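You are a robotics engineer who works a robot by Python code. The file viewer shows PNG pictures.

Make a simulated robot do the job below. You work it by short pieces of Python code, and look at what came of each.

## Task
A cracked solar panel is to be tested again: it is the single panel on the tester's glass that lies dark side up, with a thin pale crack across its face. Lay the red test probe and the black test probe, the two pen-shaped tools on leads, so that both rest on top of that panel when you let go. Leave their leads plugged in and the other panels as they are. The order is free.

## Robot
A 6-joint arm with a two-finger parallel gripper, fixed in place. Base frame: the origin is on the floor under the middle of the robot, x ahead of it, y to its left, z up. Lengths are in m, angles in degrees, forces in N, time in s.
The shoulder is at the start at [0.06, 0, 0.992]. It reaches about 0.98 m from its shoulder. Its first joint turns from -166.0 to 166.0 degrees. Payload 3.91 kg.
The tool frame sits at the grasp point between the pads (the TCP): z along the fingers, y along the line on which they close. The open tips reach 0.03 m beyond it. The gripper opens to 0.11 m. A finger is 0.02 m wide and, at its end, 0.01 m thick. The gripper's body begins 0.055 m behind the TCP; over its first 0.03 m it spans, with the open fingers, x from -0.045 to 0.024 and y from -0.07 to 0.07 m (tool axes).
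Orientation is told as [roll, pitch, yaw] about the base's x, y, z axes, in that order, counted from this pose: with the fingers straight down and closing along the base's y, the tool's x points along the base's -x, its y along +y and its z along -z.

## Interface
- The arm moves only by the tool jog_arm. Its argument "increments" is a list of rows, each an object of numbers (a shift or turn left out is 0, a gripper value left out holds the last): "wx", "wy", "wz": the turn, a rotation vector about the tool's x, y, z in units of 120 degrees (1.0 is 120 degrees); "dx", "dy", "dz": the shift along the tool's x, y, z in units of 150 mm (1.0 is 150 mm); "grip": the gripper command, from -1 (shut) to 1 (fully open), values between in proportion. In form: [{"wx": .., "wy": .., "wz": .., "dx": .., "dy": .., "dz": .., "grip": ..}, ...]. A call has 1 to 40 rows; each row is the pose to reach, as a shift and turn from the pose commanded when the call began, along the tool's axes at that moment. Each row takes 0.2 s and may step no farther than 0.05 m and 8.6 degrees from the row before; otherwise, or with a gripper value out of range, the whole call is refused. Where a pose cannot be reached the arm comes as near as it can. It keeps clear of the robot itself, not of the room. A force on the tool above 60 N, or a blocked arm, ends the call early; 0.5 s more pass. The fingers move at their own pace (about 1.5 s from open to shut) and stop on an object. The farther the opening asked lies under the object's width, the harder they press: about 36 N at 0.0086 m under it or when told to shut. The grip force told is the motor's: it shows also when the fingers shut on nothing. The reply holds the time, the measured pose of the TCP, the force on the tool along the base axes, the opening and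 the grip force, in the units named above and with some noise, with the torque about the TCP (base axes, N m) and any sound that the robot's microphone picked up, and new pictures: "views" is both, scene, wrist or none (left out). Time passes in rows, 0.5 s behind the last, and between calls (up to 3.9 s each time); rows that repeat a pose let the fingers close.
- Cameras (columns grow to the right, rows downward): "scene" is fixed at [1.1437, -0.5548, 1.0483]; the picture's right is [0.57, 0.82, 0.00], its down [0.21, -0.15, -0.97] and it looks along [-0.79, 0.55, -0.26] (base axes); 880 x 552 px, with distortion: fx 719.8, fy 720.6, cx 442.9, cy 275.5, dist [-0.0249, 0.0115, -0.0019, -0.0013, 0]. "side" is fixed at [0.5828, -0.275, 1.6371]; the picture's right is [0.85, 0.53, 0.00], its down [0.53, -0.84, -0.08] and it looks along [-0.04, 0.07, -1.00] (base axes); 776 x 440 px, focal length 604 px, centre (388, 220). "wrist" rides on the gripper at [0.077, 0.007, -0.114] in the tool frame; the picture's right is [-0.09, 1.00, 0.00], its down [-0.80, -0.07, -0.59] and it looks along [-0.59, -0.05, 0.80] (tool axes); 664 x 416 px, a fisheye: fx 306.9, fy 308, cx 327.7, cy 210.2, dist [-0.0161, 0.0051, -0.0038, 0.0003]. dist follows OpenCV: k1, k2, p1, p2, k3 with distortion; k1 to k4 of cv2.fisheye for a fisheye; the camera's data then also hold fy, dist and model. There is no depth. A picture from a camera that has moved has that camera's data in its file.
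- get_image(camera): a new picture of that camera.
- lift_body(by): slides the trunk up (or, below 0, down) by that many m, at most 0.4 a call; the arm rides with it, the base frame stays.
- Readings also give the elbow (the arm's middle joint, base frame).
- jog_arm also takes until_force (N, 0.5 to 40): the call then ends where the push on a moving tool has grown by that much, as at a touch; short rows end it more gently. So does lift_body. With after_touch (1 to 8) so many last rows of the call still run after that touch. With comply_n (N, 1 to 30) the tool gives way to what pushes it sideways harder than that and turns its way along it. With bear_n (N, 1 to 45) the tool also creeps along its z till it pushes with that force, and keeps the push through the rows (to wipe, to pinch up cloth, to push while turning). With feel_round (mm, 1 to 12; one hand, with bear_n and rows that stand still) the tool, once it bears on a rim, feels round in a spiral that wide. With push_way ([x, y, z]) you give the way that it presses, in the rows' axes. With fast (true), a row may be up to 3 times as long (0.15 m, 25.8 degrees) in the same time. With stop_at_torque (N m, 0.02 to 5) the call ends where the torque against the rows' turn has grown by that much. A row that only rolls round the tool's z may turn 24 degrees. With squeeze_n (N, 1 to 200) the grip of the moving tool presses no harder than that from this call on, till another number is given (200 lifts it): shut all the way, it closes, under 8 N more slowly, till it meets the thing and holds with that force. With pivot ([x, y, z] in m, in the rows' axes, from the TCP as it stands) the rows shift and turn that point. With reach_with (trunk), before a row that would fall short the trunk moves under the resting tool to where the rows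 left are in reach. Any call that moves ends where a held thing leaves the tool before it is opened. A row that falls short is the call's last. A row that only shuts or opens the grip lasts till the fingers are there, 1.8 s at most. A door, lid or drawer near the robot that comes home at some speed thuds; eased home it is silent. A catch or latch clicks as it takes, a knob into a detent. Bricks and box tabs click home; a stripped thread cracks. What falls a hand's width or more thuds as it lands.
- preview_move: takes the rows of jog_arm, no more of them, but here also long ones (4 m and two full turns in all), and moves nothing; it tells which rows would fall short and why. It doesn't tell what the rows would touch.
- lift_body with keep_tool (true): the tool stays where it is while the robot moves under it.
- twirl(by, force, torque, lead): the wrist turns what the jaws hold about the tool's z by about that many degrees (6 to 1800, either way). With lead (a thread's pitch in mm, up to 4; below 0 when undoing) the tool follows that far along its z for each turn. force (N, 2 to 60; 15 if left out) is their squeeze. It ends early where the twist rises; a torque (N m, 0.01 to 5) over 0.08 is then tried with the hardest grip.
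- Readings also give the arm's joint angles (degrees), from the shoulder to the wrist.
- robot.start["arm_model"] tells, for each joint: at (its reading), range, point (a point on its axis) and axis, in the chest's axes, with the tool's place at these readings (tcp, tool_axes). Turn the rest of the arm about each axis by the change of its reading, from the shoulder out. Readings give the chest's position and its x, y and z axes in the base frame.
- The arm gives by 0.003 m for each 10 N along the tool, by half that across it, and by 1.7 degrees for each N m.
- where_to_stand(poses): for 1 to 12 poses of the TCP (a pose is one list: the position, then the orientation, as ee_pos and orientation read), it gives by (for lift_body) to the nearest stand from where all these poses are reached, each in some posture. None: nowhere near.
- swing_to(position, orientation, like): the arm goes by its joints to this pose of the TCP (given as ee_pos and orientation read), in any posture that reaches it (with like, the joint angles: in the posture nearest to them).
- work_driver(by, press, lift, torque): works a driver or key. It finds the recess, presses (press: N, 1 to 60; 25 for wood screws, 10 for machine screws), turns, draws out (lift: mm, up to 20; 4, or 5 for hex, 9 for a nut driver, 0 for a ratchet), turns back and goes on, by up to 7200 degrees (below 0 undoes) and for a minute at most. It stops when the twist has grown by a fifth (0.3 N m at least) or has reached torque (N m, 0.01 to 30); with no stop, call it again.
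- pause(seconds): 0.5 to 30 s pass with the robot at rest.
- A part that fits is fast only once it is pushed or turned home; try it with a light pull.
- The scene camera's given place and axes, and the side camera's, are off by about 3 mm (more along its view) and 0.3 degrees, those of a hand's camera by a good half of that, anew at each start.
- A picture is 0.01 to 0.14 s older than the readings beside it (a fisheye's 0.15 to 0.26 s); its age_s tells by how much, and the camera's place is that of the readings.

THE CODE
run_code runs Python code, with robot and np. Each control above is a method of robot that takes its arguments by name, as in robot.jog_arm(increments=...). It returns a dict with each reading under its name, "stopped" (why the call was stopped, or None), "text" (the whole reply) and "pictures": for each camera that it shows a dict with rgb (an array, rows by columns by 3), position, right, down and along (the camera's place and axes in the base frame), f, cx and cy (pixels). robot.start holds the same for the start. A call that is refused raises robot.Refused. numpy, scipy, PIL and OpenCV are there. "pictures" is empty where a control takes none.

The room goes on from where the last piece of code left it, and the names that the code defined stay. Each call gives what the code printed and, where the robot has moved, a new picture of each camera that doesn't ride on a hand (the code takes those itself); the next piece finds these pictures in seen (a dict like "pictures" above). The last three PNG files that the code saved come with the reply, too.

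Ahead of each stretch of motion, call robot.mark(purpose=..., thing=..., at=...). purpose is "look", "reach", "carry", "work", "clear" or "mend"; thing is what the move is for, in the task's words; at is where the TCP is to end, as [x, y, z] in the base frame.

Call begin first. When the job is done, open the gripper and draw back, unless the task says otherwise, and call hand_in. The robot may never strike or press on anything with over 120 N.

Request:
begin()

```text
The code runs in /workdir/runs/start0.
t: 0.0
ee_pos: [0.4548, 0.1411, 1.0112]
orientation: [0.0, 0.0, 0.0]
contact_force: [0.9, -0.1, -0.2]
torque: [-0.03, -0.03, 0.01]
grip_width: 0.11
gripper_force: 0.0
joint angles: [-19.7, 7.2, 0.0, 115.4, 0.0, 57.5, 19.7]
elbow: [0.1438, 0.0283, 1.3839]
trunk travel left (down, up): [-0.417, 0.193]
chest position: [-0.0003, 0.001, 0.991]
chest axes: [[1.0, -0.0002, -0.0001], [0.0002, 1.0, 0.0], [0.0001, 0.0, 1.0]]
at 0 s; pictures: scene, side
```

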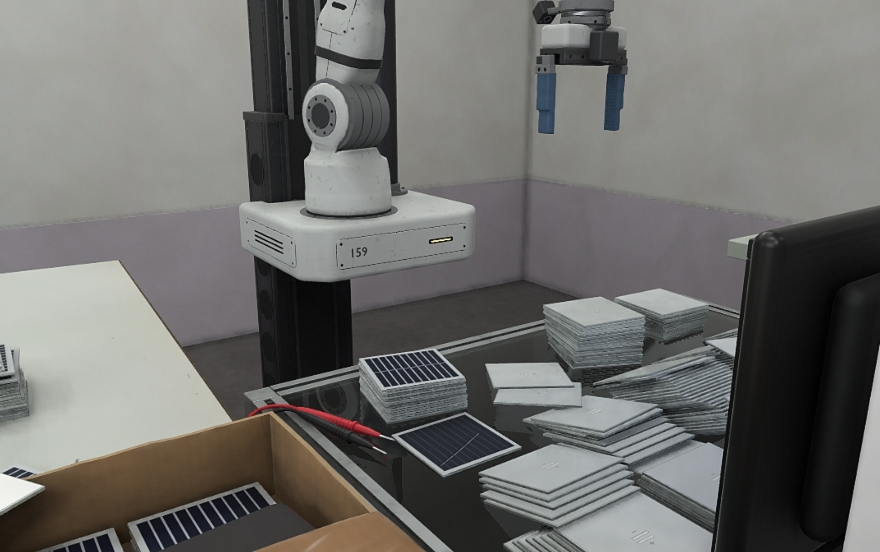

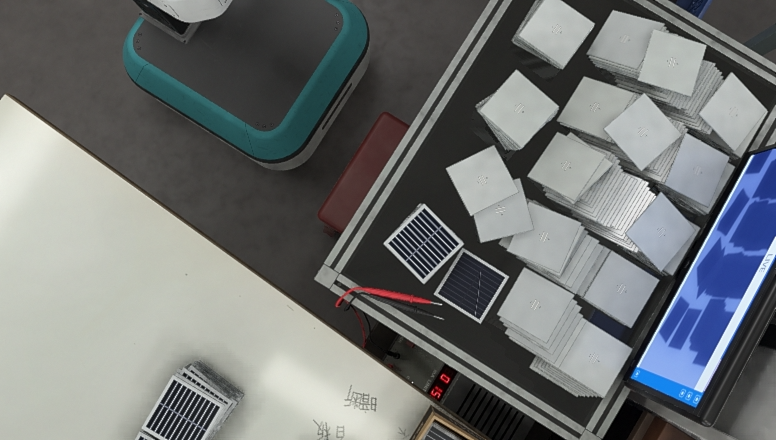

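```python
from PIL import Image
import cv2
print(robot.start.keys())
P=robot.start['pictures']
for k,v in P.items():
    print(k,{a:b for a,b in v.items() if a!='rgb'})
print(robot.start['arm_model'])
def crop(rgb,box,s,name):
    im=Image.fromarray(rgb).crop(box); im=im.resize((im.width*s,im.height*s),Image.BICUBIC); im.save(name)
crop(P['scene']['rgb'],(230,330,550,500),4,'a.png')
crop(P['side']['rgb'],(310,190,530,370),6,'b.png')
w=robot.get_image(camera='wrist')
print({a:b for a,b in w['pictures']['wrist'].items() if a!='rgb'})
crop(w['pictures']['wrist']['rgb'],(0,0,664,416),2,'c.png')
```

```text
dict_keys(['stopped', 'text', 't', 'ee_pos', 'orientation', 'contact_force', 'torque', 'grip_width', 'gripper_force', 'joint angles', 'elbow', 'trunk travel left (down, up)', 'chest position', 'chest axes', 'pictures', 'arm_model'])
scene {'position': array([ 1.1437, -0.5548,  1.0483]), 'right': array([0.5729, 0.8196, 0.    ]), 'down': array([ 0.2131, -0.149 , -0.9656]), 'along': array([-0.7915,  0.5532, -0.26  ]), 'f': 719.8, 'cx': 442.9, 'cy': 275.5, 'fy': 720.6, 'dist': array([-0.0249,  0.0115, -0.0019, -0.0013,  0.    ]), 'model': 'radial', 'age_s': 0.094}
wrist {'position': array([0.3785, 0.1485, 1.1254]), 'right': array([8.810e-02, 9.961e-01, 3.000e-04]), 'down': array([ 0.8014, -0.0711,  0.5939]), 'along': array([ 0.5917, -0.052 , -0.8045]), 'f': 306.9, 'cx': 327.7, 'cy': 210.2, 'fy': 308.0, 'dist': array([-0.0161,  0.0051, -0.0038,  0.0003]), 'model': 'fisheye', 'age_s': 0.228}
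side {'position': array([ 0.5828, -0.275 ,  1.6371]), 'right': array([0.8467, 0.5321, 0.    ]), 'down': array([ 0.5305, -0.8442, -0.0775]), 'along': array([-0.0412,  0.0656, -0.997 ]), 'f': 604.4, 'cx': 388.0, 'cy': 220.0, 'age_s': 0.102}
{'at': [-19.7, 7.15, 0.0, 115.37, 0.0, 57.48, 19.72], 'range': [[-164.0, 164.0], [-84.0, 118.0], [0.0, 0.0], [2.0, 147.0], [-164.0, 164.0], [-115.0, 115.0], [-172.0, 172.0]], 'point': [[0.0599, 0.0, -0.1598], [0.0599, 0.0, 0.0002], [0.074, 0.005, 0.1192], [0.1421, 0.0294, 0.3923], [0.2552, 0.0699, 0.3606], [0.455, 0.1414, 0.2254], [0.455, 0.1414, 0.1554]], 'axis': [[0.0001, 0.0, -1.0], [-0.3371, 0.9415, 0.0], [0.0, 0.0, 0.0], [-0.3371, 0.9415, 0.0], [0.7939, 0.2843, -0.5375], [-0.3371, 0.9415, 0.0], [0.0002, 0.0, -1.0]], 'slides': [False, False, False, False, False, False, False], 'tcp': [0.455, 0.1414, 0.0204], 'tool_axes': [[-1.0, 0.0003, -0.0002], [0.0003, 1.0, 0.0], [0.0002, 0.0, -1.0]]}
{'position': array([0.3785, 0.1485, 1.1254]), 'right': array([8.810e-02, 9.961e-01, 3.000e-04]), 'down': array([ 0.8014, -0.0711,  0.5939]), 'along': array([ 0.5917, -0.052 , -0.8045]), 'f': 306.9, 'cx': 327.7, 'cy': 210.2, 'fy': 308.0, 'dist': array([-0.0161,  0.0051, -0.0038,  0.0003]), 'model': 'fisheye', 'age_s': 0.228}
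at 0 s; pictures: a.png, b.png, c.png
```

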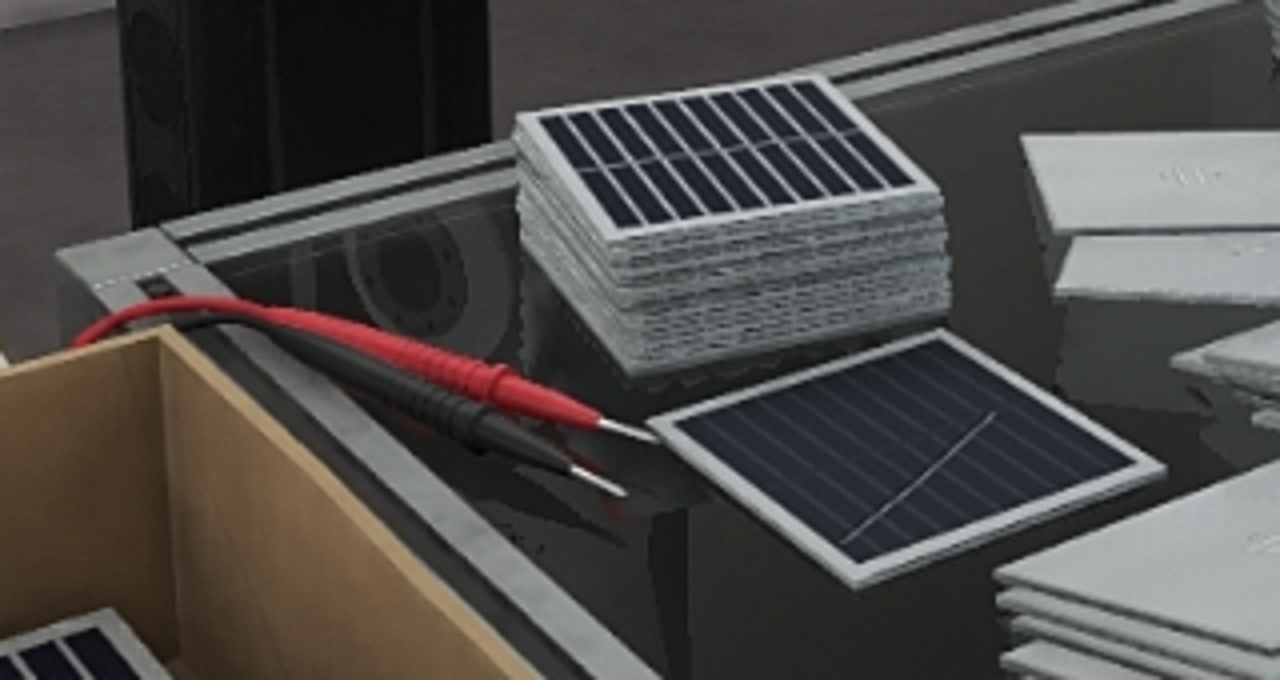

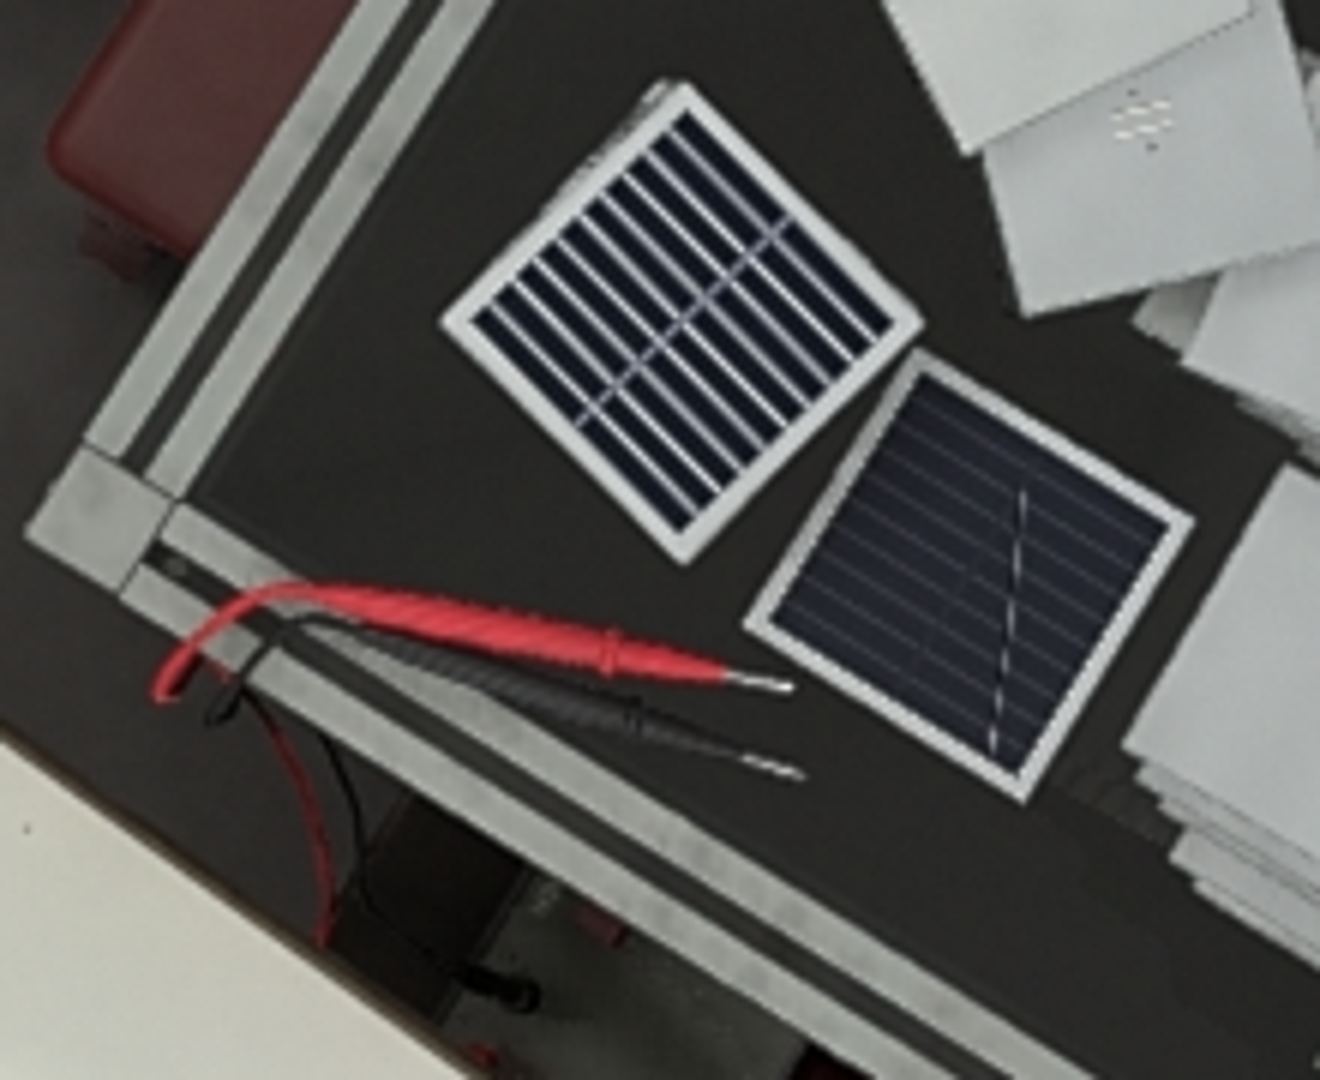

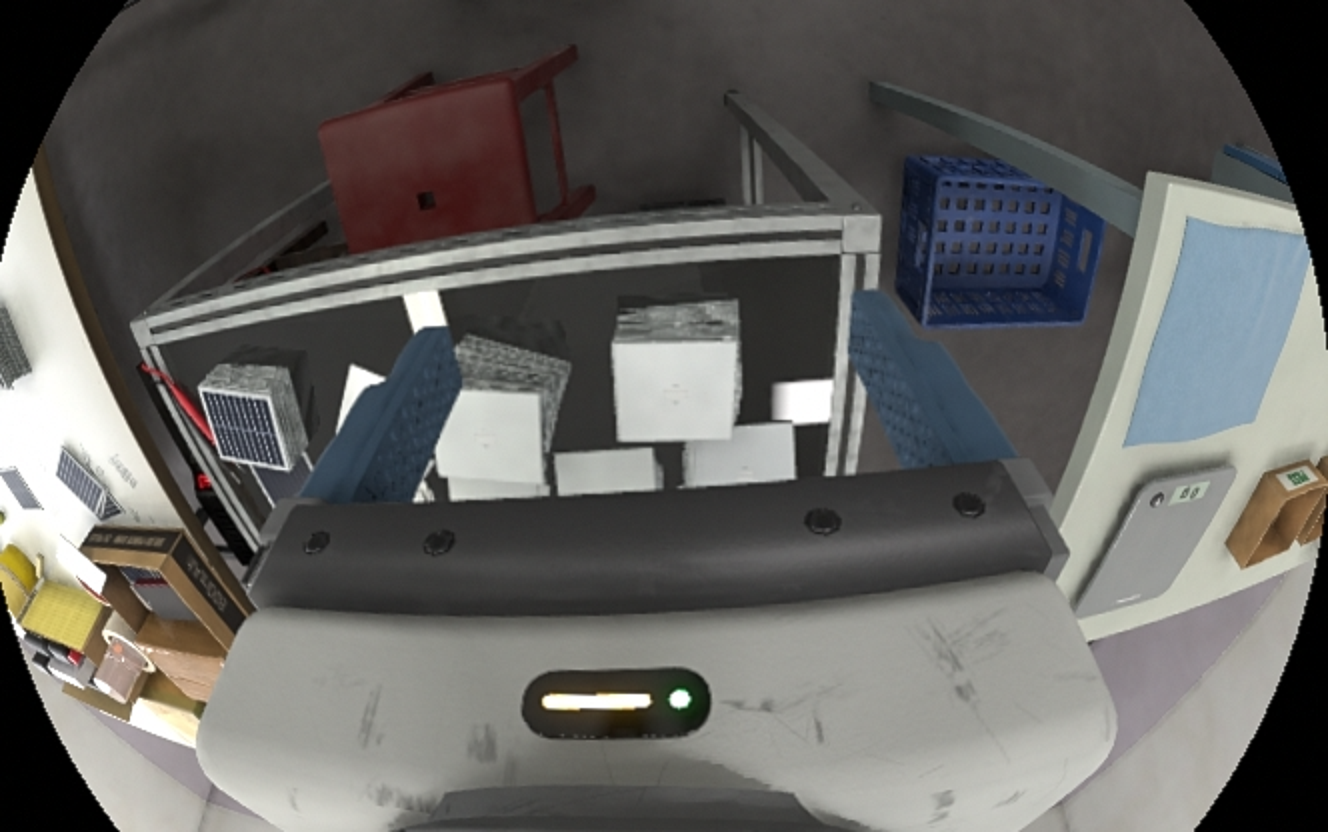

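```python
np.set_printoptions(precision=4,suppress=True)
def Rc(c): return np.array([c['right'],c['down'],c['along']])
def K(c): return np.array([[c['f'],0,c['cx']],[0,c.get('fy',c['f']),c['cy']],[0,0,1.]])
def ray(c,uv):
    p=np.array([[uv]],float)
    if c.get('model')=='fisheye': q=cv2.fisheye.undistortPoints(p,K(c),np.array(c['dist'],float))[0,0]
    elif 'dist' in c: q=cv2.undistortPoints(p,K(c),np.array(c['dist'],float))[0,0]
    else: q=(p[0,0]-[c['cx'],c['cy']])/c['f']
    d=Rc(c).T@np.array([q[0],q[1],1]); return np.array(c['position']),d/np.linalg.norm(d)
def proj(c,X):
    X=np.atleast_2d(np.array(X,float)); Y=(X-c['position'])@Rc(c).T
    if c.get('model')=='fisheye': return cv2.fisheye.projectPoints(Y[None],np.zeros(3),np.zeros(3),K(c),np.array(c['dist'],float))[0][0]
    return cv2.projectPoints(Y,np.zeros(3),np.zeros(3),K(c),np.array(c.get('dist',np.zeros(5)),float))[0][:,0]
def tri(*obs):
    A=np.zeros((3,3));b=np.zeros(3);rs=[ray(c,uv) for c,uv in obs]
    for o,d in rs:
        M=np.eye(3)-np.outer(d,d);A+=M;b+=M@o
    X=np.linalg.solve(A,b)
    return X,[round(float(np.linalg.norm(np.cross(X-o,d))),4) for o,d in rs]
def onz(c,uv,z):
    o,d=ray(c,uv); return o+d*(z-o[2])/d[2]
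sc,sd=P['scene'],P['side']
A=lambda u,v:(230+u/4-.5,330+v/4-.5)
B=lambda u,v:(310+u/6-.5,190+v/6-.5)
pts={'panL':((647,420),(742,625)),'panT':((941,328),(918,346)),'panR':((1166,467),(1195,520)),'panB':((856,583),(1024,803)),
'redtip':((660,441),(795,687)),'rednose':((600,422),(727,678)),'redguard':((494,383),(610,655)),'redtail':((268,314),(335,600)),
'blktip':((627,495),(805,776)),'blknose':((571,468),(742,758)),'blkguard':((472,425),(634,717)),
'stL':((517,115),(440,320)),'stT':((820,73),(685,82)),'stR':((940,188),(926,322)),'stB':((612,240),(683,566)),
'corner':((55,253),(25,535)),'corner2':((158,227),(85,440)),'wst':((996,571),(1122,743))}
X={}
for k,(a,b) in pts.items():
    X[k],e=tri((sc,A(*a)),(sd,B(*b)));print(k,X[k],e)
# averaged pictures for less grain
def avg(cam,n=8):
    ims=[robot.get_image(camera=cam)['pictures'][cam] for _ in range(n)]
    c=dict(ims[-1]); c['rgb']=np.mean([i['rgb'] for i in ims],0).astype(np.uint8); return c
def gam(rgb,g=0.6): return (255*(rgb/255.)**g).astype(np.uint8)
sc2,sd2=avg('scene'),avg('side')
crop(gam(sc2['rgb']),(240,385,420,475),8,'a.png')
crop(gam(sd2['rgb']),(325,270,455,335),11,'b.png')
crop(gam(sd2['rgb']),(310,260,500,440),6,'c.png')
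```

```text
panL [ 0.6593 -0.2717  0.7566] [0.0013, 0.0013]
panT [ 0.6596 -0.1925  0.7564] [0.0005, 0.0005]
panR [ 0.7385 -0.1927  0.756 ] [0.0004, 0.0004]
panB [ 0.739  -0.2722  0.7561] [0.0008, 0.0008]
redtip [ 0.677  -0.2782  0.7614] [0.0005, 0.0005]
rednose [ 0.6623 -0.2846  0.7613] [0.001, 0.001]
redguard [ 0.6355 -0.2951  0.7622] [0.0007, 0.0007]
redtail [ 0.5726 -0.3194  0.7605] [0.0004, 0.0004]
blktip [ 0.6905 -0.2946  0.7601] [0.0008, 0.0008]
blknose [ 0.6754 -0.299   0.7608] [0.0009, 0.0009]
blkguard [ 0.6478 -0.3056  0.7607] [0.0004, 0.0004]
stL [ 0.5596 -0.2486  0.7888] [0.0019, 0.0019]
stT [ 0.5783 -0.1713  0.7887] [0.0011, 0.0011]
stR [ 0.6554 -0.1899  0.7889] [0.0003, 0.0003]
stB [ 0.6378 -0.2673  0.7893] [0.0015, 0.0015]
corner [ 0.5011 -0.3452  0.7557] [0.0016, 0.0016]
corner2 [ 0.5009 -0.3185  0.7558] [0.0014, 0.0014]
wst [ 0.7514 -0.2476  0.7564] [0.0006, 0.0006]
at 0 s; pictures: a.png, b.png, c.png
```

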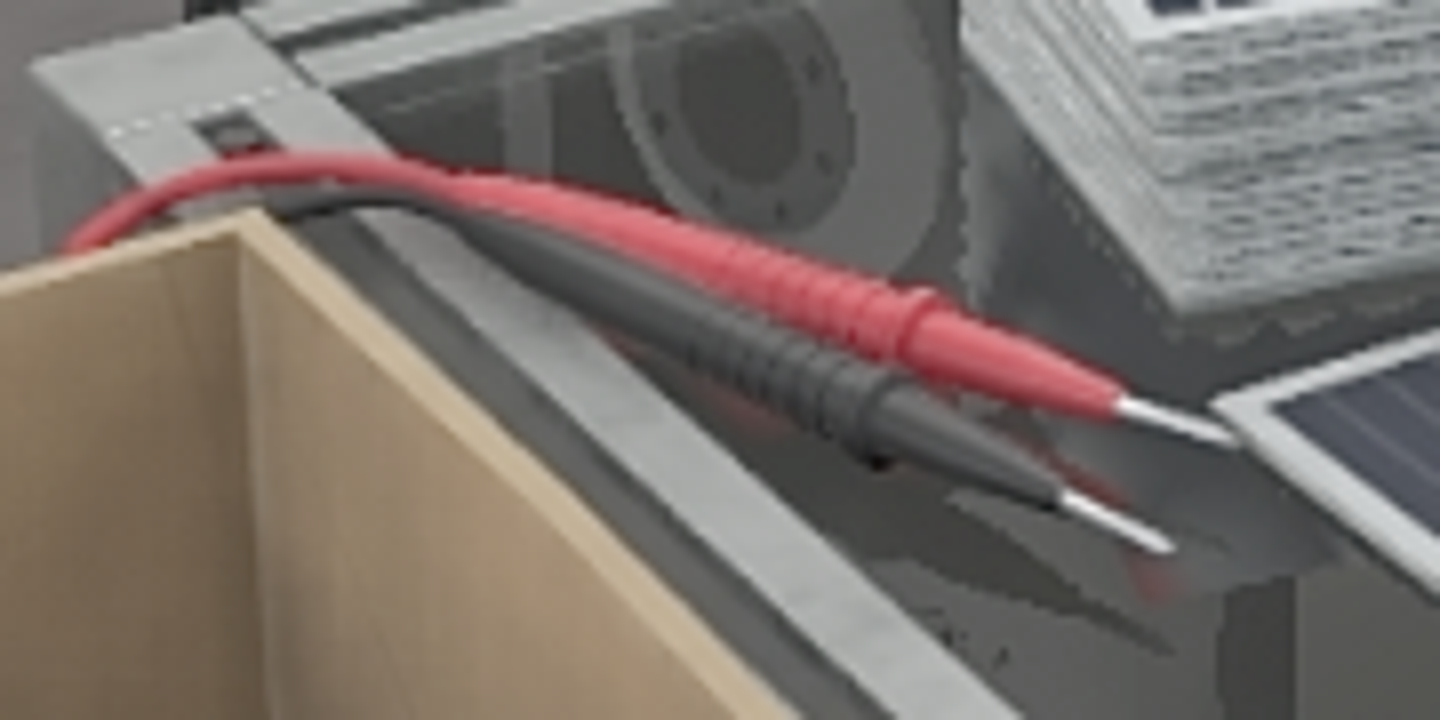

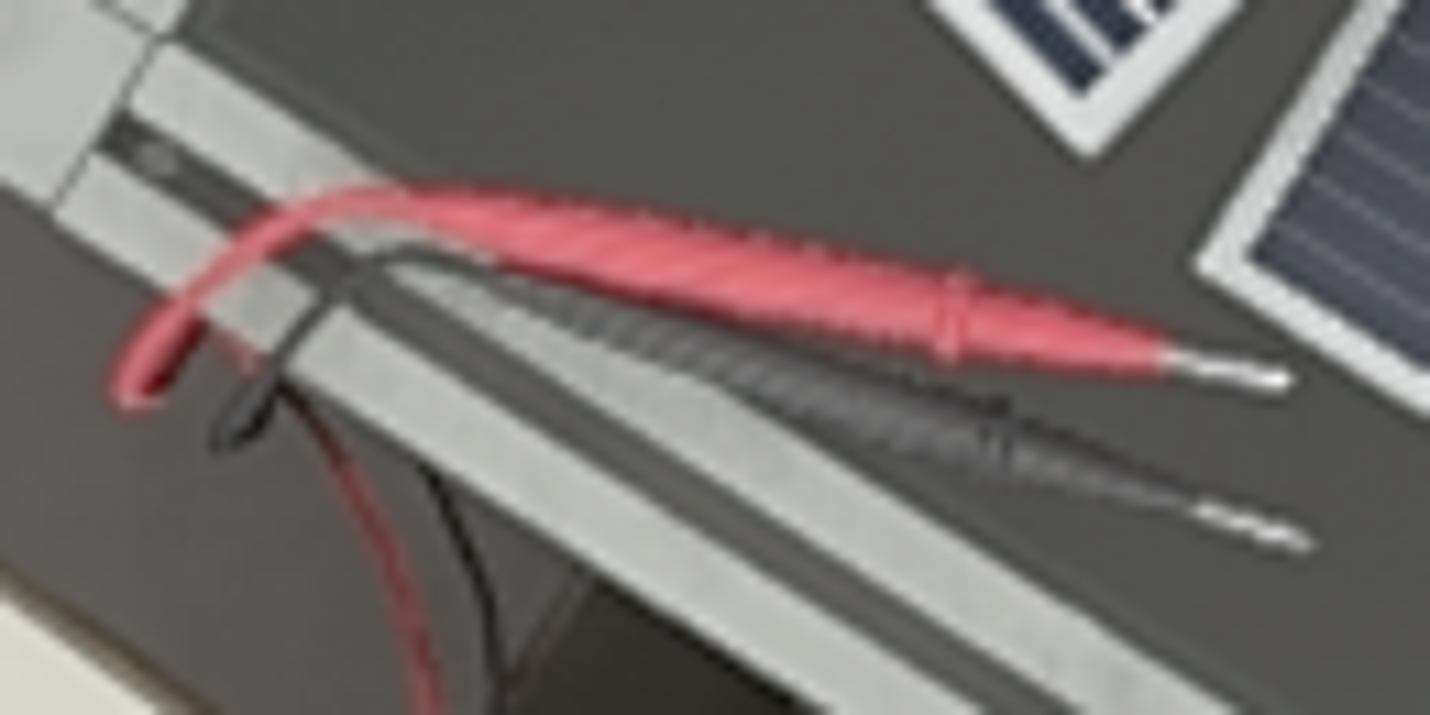

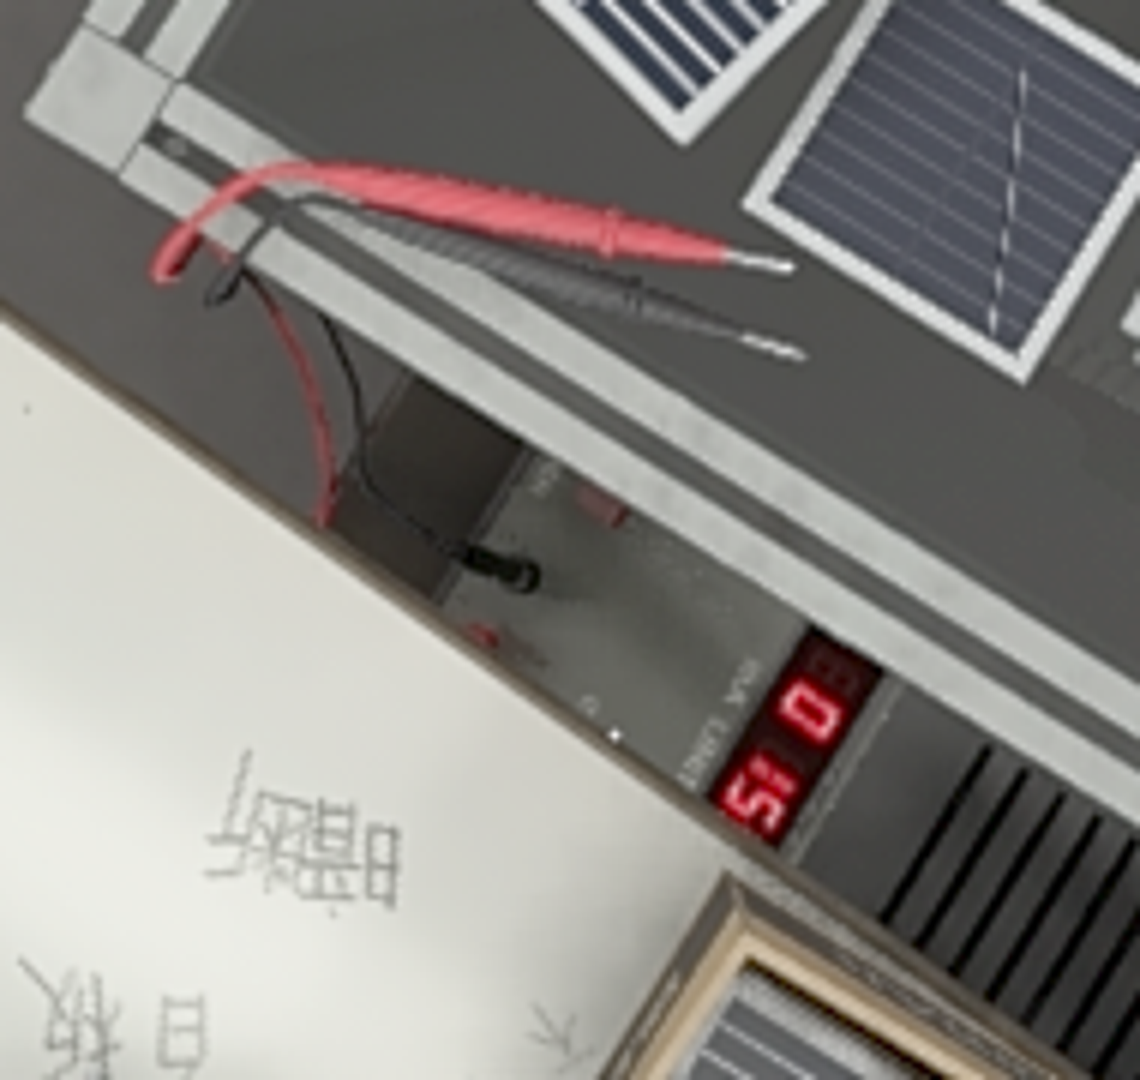

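```python
from PIL import ImageDraw
def ortho(c,z,x0,x1,y0,y1,s=5000,name='a.png',g=0.7,step=0.02,draw=None):
    xs=np.arange(x0,x1,1/s); ys=np.arange(y1,y0,-1/s)
    G=np.stack(list(np.meshgrid(xs,ys))+[np.full((len(ys),len(xs)),z)],-1).reshape(-1,3)
    uv=proj(c,G).reshape(len(ys),len(xs),2).astype(np.float32)
    im=Image.fromarray(cv2.remap(gam(c['rgb'],g),uv[...,0],uv[...,1],cv2.INTER_CUBIC)); d=ImageDraw.Draw(im)
    for x in np.arange(np.ceil(x0/step)*step,x1,step):
        d.text(((x-x0)*s+2,2),'%.2f'%x,fill=(255,255,0))
        for y in np.arange(np.ceil(y0/step)*step,y1,step):
            u,v=(x-x0)*s,(y1-y)*s; d.line([u-4,v,u+4,v],fill=(0,255,0)); d.line([u,v-4,u,v+4],fill=(0,255,0)); d.text((2,v),'%.2f'%y,fill=(255,255,0))
    for poly in (draw or []):
        d.line([((p[0]-x0)*s,(y1-p[1])*s) for p in poly],fill=(0,255,255))
    im.save(name)
ortho(sd2,0.761,0.52,0.78,-0.38,-0.17,name='a.png')
crop(gam(sc2['rgb'],.8),(510,0,660,145),7,'b.png')
print('box',tri((sc,(271,411)),(sd,(431.5,405.5))))
print('monitor',tri((sc,(757,235)),(sd,(628,382))))
print('table corner',tri((sc,(119,260)),(sd,(4,95))))
for y in (-.065,-.055,.055,.065):
    print(y,proj(sc,[[0.4548+dx,0.1411+y,1.0112-.03] for dx in(-.01,.01)]).tolist())
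ortho(sc2,0.761,0.55,0.75,-0.35,-0.24,s=6000,name='c.png')
```

```text
box (array([ 0.7248, -0.3979,  0.8394]), [0.0017, 0.0017])
monitor (array([ 0.9066, -0.2219,  0.9575]), [0.0347, 0.0347])
table corner (array([-0.0121, -0.3551,  0.7872]), [0.0048, 0.0048])
-0.065 [[534.0977864270087, 135.96060638769197], [544.796873012061, 136.92563348485234]]
-0.055 [[539.9137955078687, 135.64219652819148], [550.6466744728741, 136.5962171073593]]
0.055 [[599.4996655025948, 132.39188758155223], [610.502507495569, 133.23690584399228]]
0.065 [[604.5460351538029, 132.11753996987366], [615.5653867348852, 132.95363138683678]]
at 0 s; pictures: a.png, b.png, c.png
```

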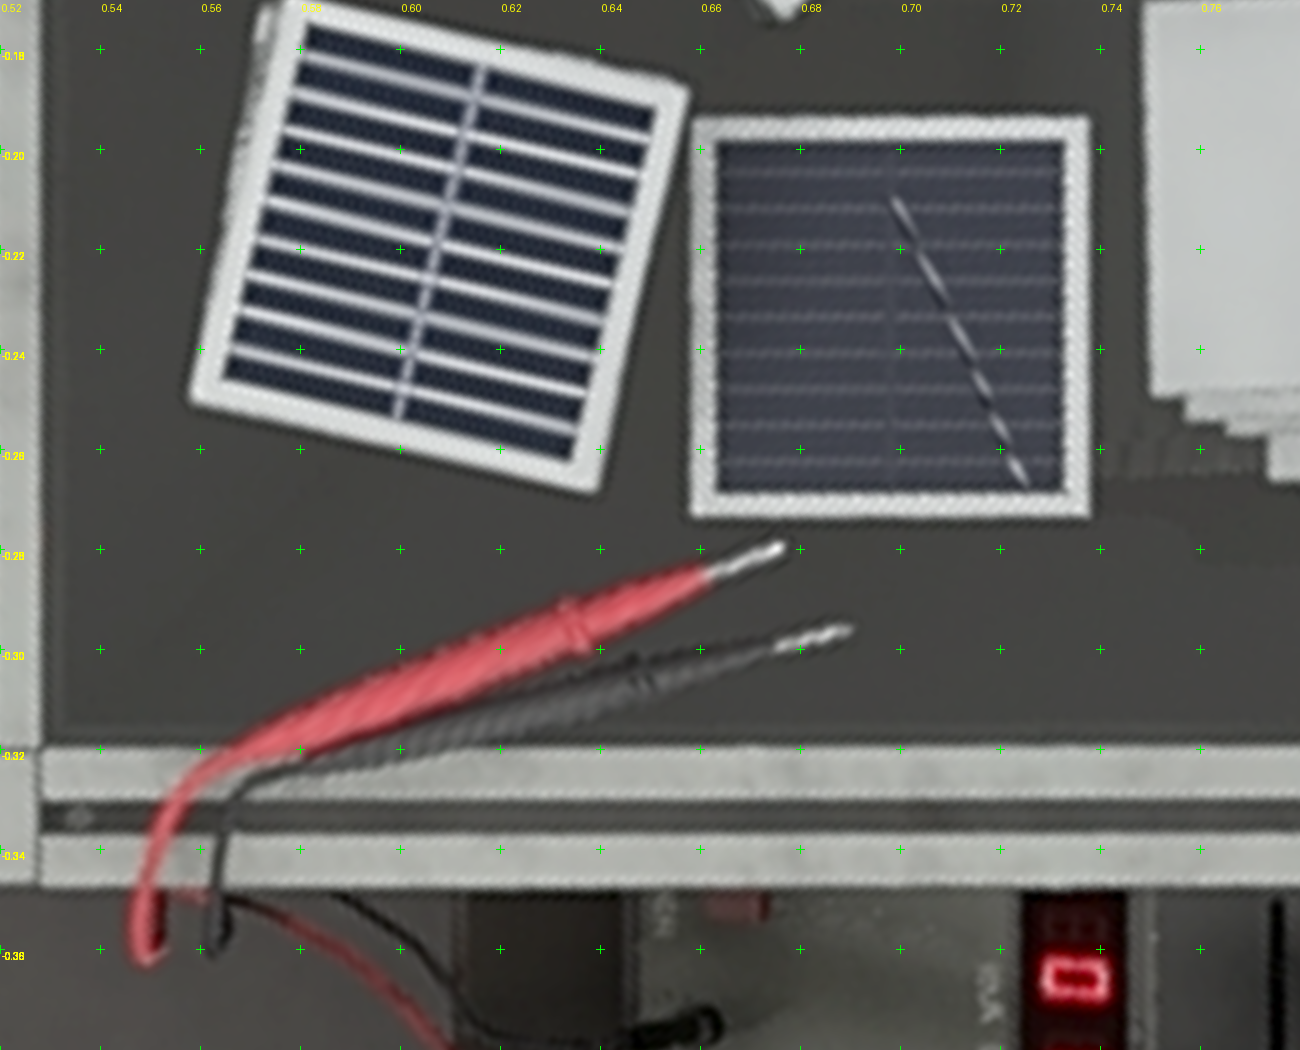

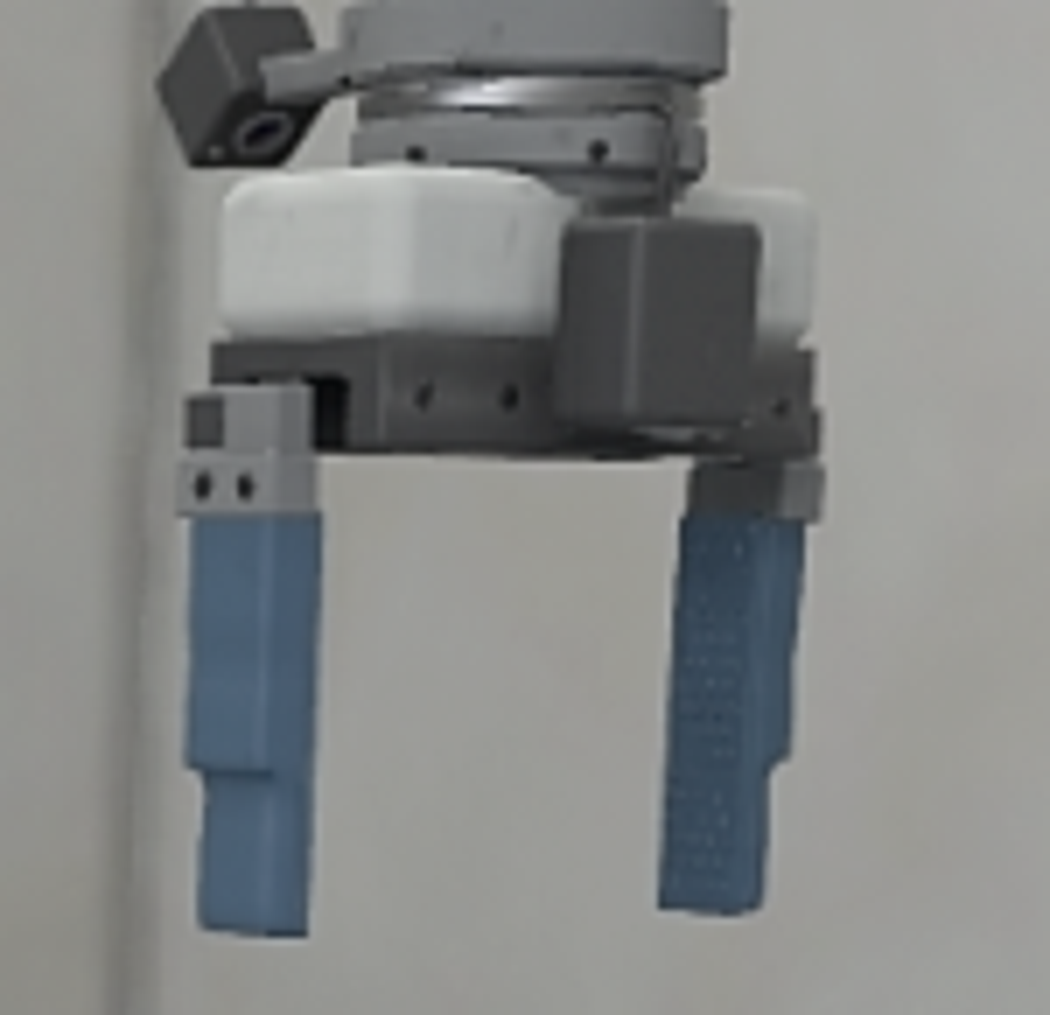

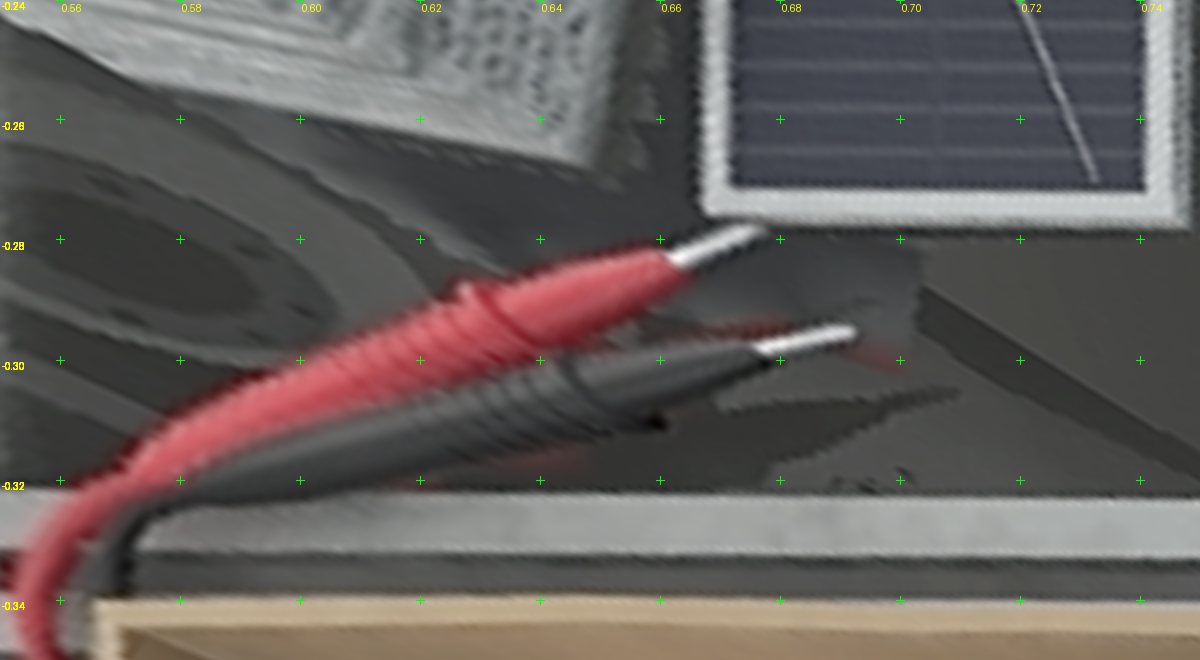

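```python
from scipy.spatial.transform import Rotation as Rot
from scipy.interpolate import PchipInterpolator
R0=np.diag([-1.,1,-1])
def Rof(yaw,pitch=0): return Rot.from_euler('xyz',[0,pitch,yaw],degrees=True).as_matrix()@R0
cmd={'p':np.array([0.4548,0.1411,1.0112]),'yaw':0.,'pitch':0.,'w':0.11}
gv=lambda w: float(np.clip(w/0.055-1,-1,1))
def mkrows(S):
    Rb=Rof(cmd['yaw'],cmd['pitch']); rows=[]
    for s in S:
        d=Rb.T@(np.array(s[:3])-cmd['p'])/0.15; r=Rot.from_matrix(Rb.T@Rof(s[3],s[4])).as_rotvec(degrees=True)/120
        row=dict(zip(['dx','dy','dz','wx','wy','wz'],map(float,[*d,*r])))
        if len(s)>5 and s[5] is not None: row['grip']=gv(s[5])
        rows.append(row)
    return rows
def path(wps,n):
    W=np.array([[*cmd['p'],cmd['yaw'],cmd['pitch']]]+[list(w)+[0]*(5-len(w)) for w in wps],float)
    L=np.r_[0,np.cumsum(np.linalg.norm(np.diff(W*[1,1,1,.001,.001],axis=0),axis=1))]
    t=np.arange(1,n+1)/n; return [list(s) for s in PchipInterpolator(L,W)(L[-1]*(1-np.cos(np.pi*t))/2)]
def show(r): print({k:r.get(k) for k in('stopped','t','ee_pos','orientation','contact_force','torque','grip_width','gripper_force','sound')})
def run(S,**kw):
    r=robot.jog_arm(increments=mkrows(S),**kw); show(r)
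    if r['stopped']: cmd.update(p=np.array(r['ee_pos']),yaw=r['orientation'][2],pitch=r['orientation'][1]); print(r['text'])
    else: cmd.update(p=np.array(S[-1][:3]),yaw=S[-1][3],pitch=S[-1][4])
    return r
S=path([[0.62,-0.20,0.90,16],[0.662,-0.285,0.828,20]],20)
for i,s in enumerate(S): s.append(0.014)
print(robot.preview_move(increments=mkrows(S))['text'])
robot.mark(purpose='reach',thing='red test probe',at=[0.662,-0.285,0.828])
r=run(S)
w1=avg('wrist',6)
crop(gam(w1['rgb'],.8),(0,0,664,416),2,'a.png')
crop(gam(w1['rgb'],.7),(230,10,450,210),6,'b.png')
print({a:b for a,b in w1.items() if a!='rgb'})
for k in X: print(k,proj(w1,X[k]))
```

```text
every row is in reach
{'stopped': None, 't': 4.5, 'ee_pos': [0.66, -0.2853, 0.8287], 'orientation': [0.1, -0.1, 20.0], 'contact_force': [-0.9, 0.0, 0.4], 'torque': [0.01, 0.04, 0.03], 'grip_width': 0.0136, 'gripper_force': 0.0, 'sound': None}
{'position': array([ 0.5856, -0.3051,  0.9416]), 'right': array([-0.2587,  0.966 ,  0.0022]), 'down': array([0.7768, 0.2067, 0.5948]), 'along': array([ 0.5741,  0.1556, -0.8039]), 'f': 306.9, 'cx': 327.7, 'cy': 210.2, 'fy': 308.0, 'dist': array([-0.0161,  0.0051, -0.0038,  0.0003]), 'model': 'fisheye', 'age_s': 0.204}
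panL [[347.245  139.5754]]
panT [[450.4778 169.6136]]
panR [[407.9973 247.29  ]]
panB [[317.146  230.0213]]
redtip [[330.5763 163.7713]]
rednose [[326.9296 141.8472]]
redguard [[321.5552  99.2358]]
redtail [[307.818  -11.6557]]
blktip [[302.162  174.4582]]
blknose [[300.6356 154.1858]]
blkguard [[299.9847 112.9539]]
stL [[452.5621   5.8672]]
stT [[546.7033  94.2721]]
stR [[472.697  190.1659]]
stB [[370.3604 130.5455]]
corner [[ 296.7931 -120.6   ]]
corner2 [[ 343.1353 -112.6897]]
wst [[342.4365 247.1133]]
at 5 s; pictures: scene, side, a.png, b.png
```

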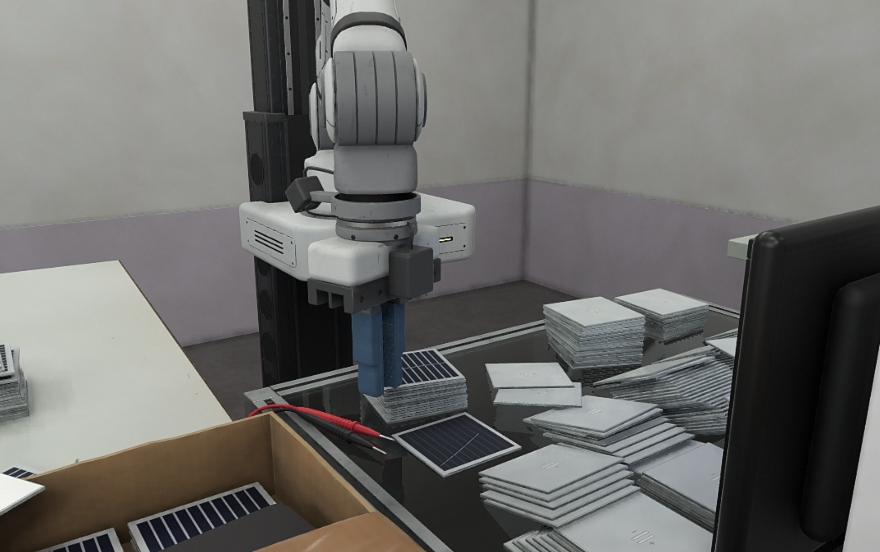

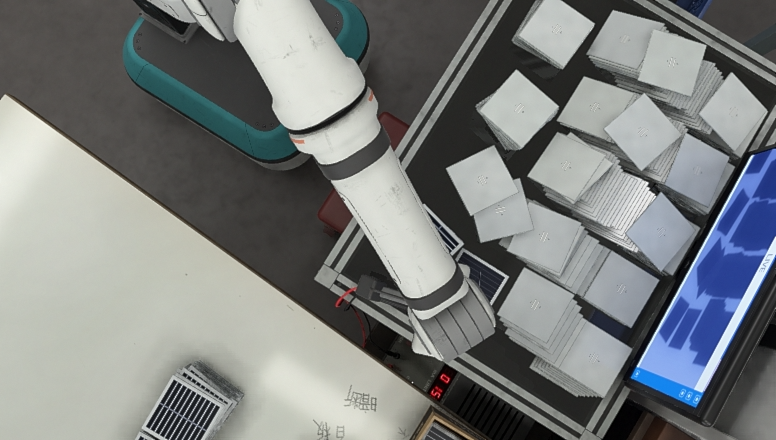

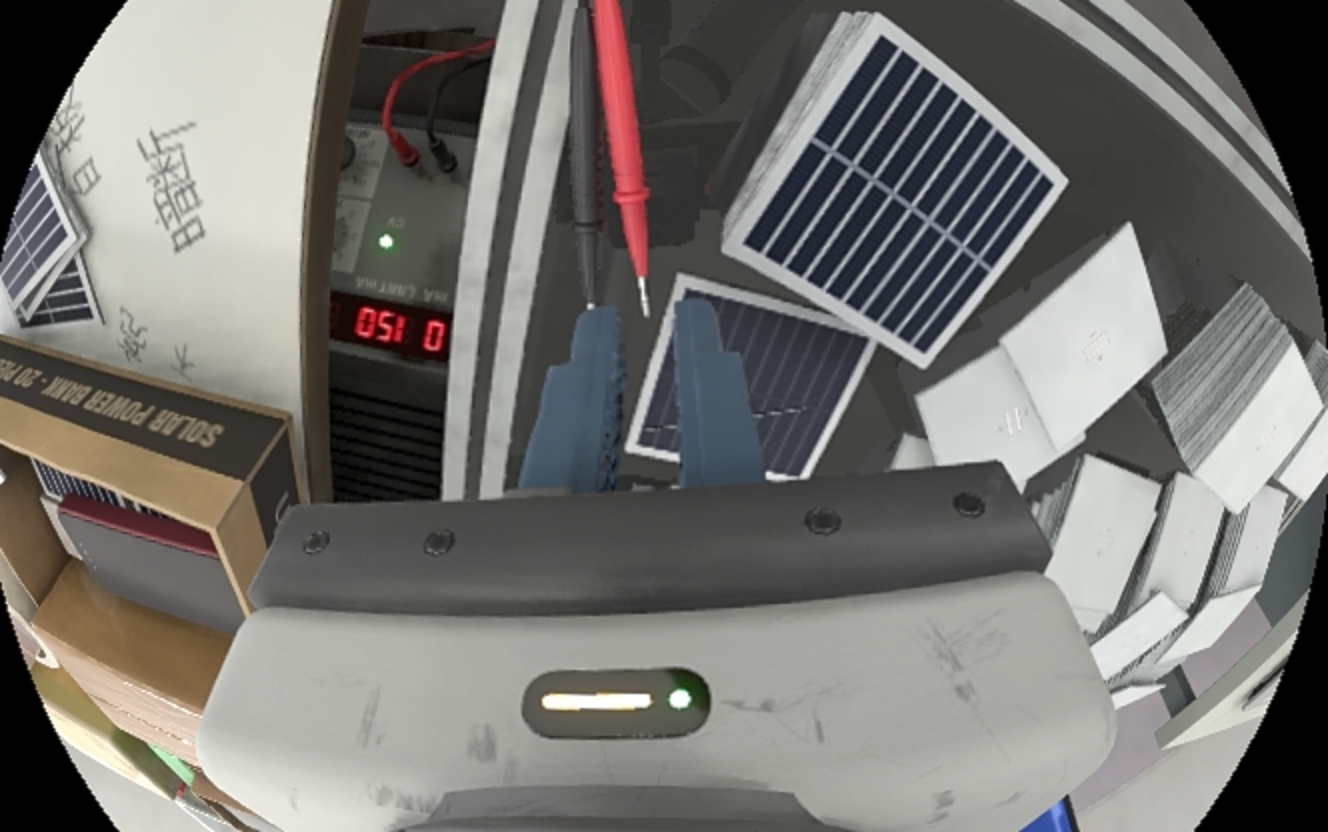

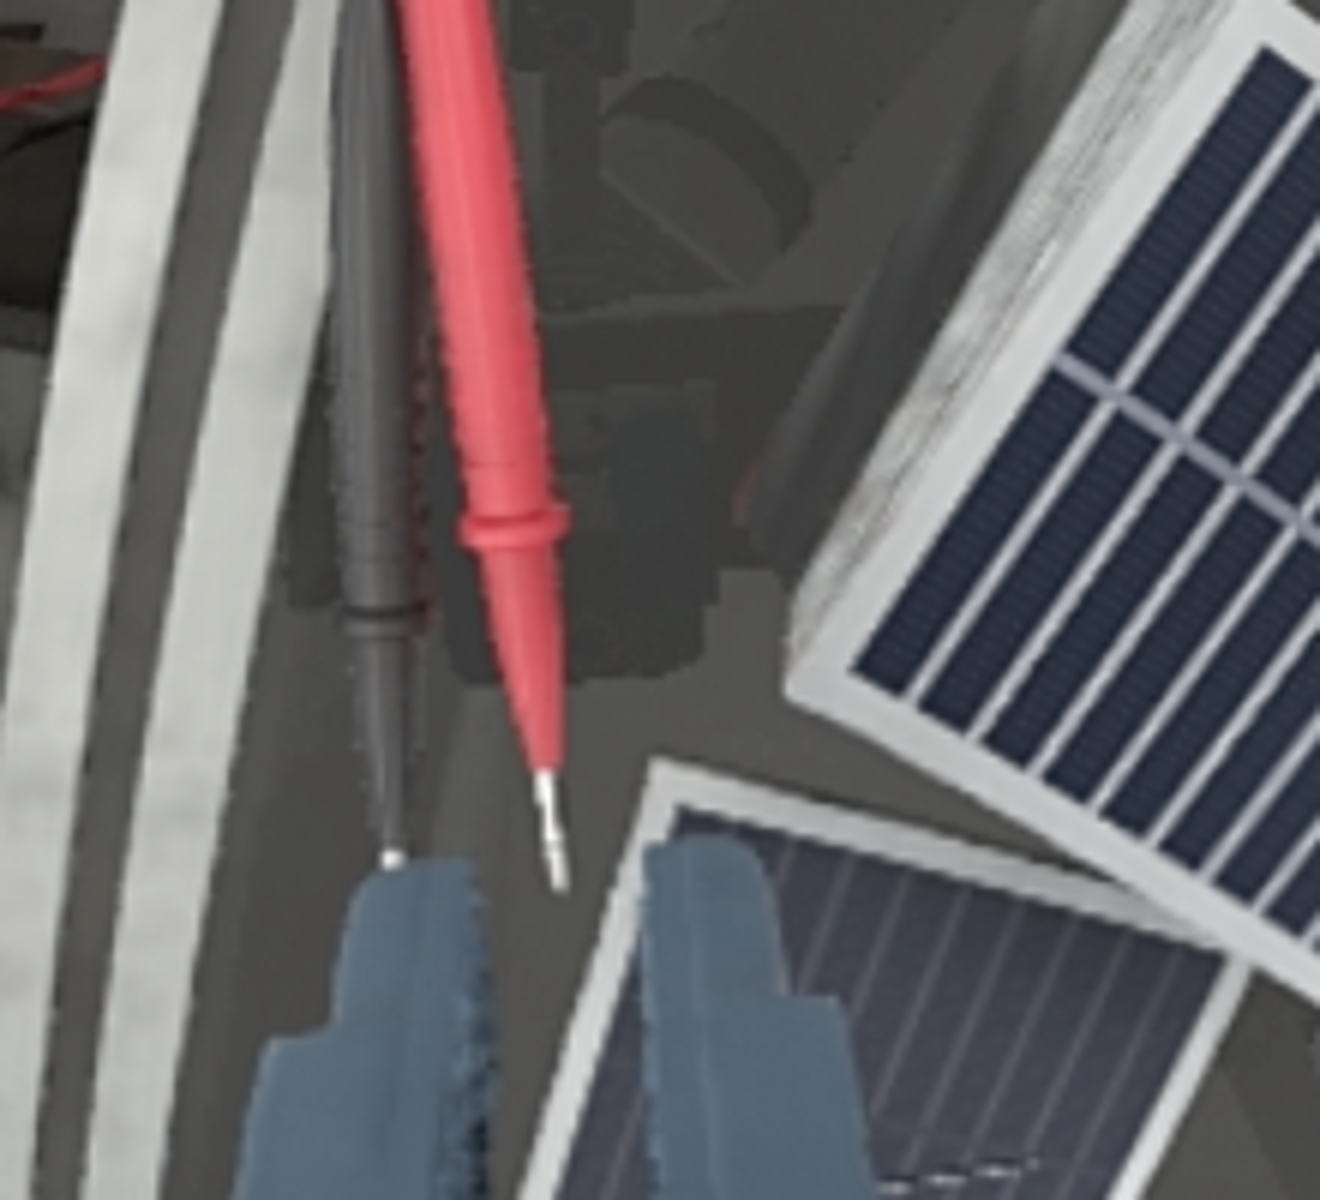

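```python
rs=[robot.get_image(camera='wrist') for _ in range(6)]
print(rs[-1]['text'])
for q in rs: print(q.get('ee_pos'),q['pictures']['wrist']['position'])
sc3=avg('scene',6)
def fingerpts(p,yaw,w):
    R=Rof(yaw); out={}
    for sy in(-1,1):
        for sx in(-1,1):
            for nm,t in(('i',0),('o',.01)):
                out[(sy,sx,nm)]=np.array(p)+R@np.array([sx*.01,sy*(w/2+t),.03])
    return out
def overlay(c,pts,box,s,name,g=.7):
    im=Image.fromarray(gam(c['rgb'],g)).crop(box); im=im.resize((im.width*s,im.height*s),Image.BICUBIC); d=ImageDraw.Draw(im)
    for uv in proj(c,pts):
        u,v=(uv[0]+.5-box[0])*s,(uv[1]+.5-box[1])*s; d.ellipse([u-3,v-3,u+3,v+3],outline=(255,255,0))
    im.save(name)
F=fingerpts([0.66,-0.2855,0.828],20,0.0136)
overlay(w1,list(F.values()),(250,110,400,260),8,'a.png')
overlay(sc3,list(F.values()),(330,340,450,460),10,'b.png')
F0=fingerpts([0.4548,0.1411,1.0112],0,0.11)
overlay(P['wrist'],list(F0.values()),(140,120,520,270),4,'c.png')
```

```text
taken
None [ 0.5856 -0.3051  0.9416]
None [ 0.5856 -0.3051  0.9416]
None [ 0.5856 -0.3051  0.9416]
None [ 0.5856 -0.3051  0.9416]
None [ 0.5856 -0.3051  0.9416]
None [ 0.5856 -0.3051  0.9416]
at 5 s; pictures: a.png, b.png, c.png
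```

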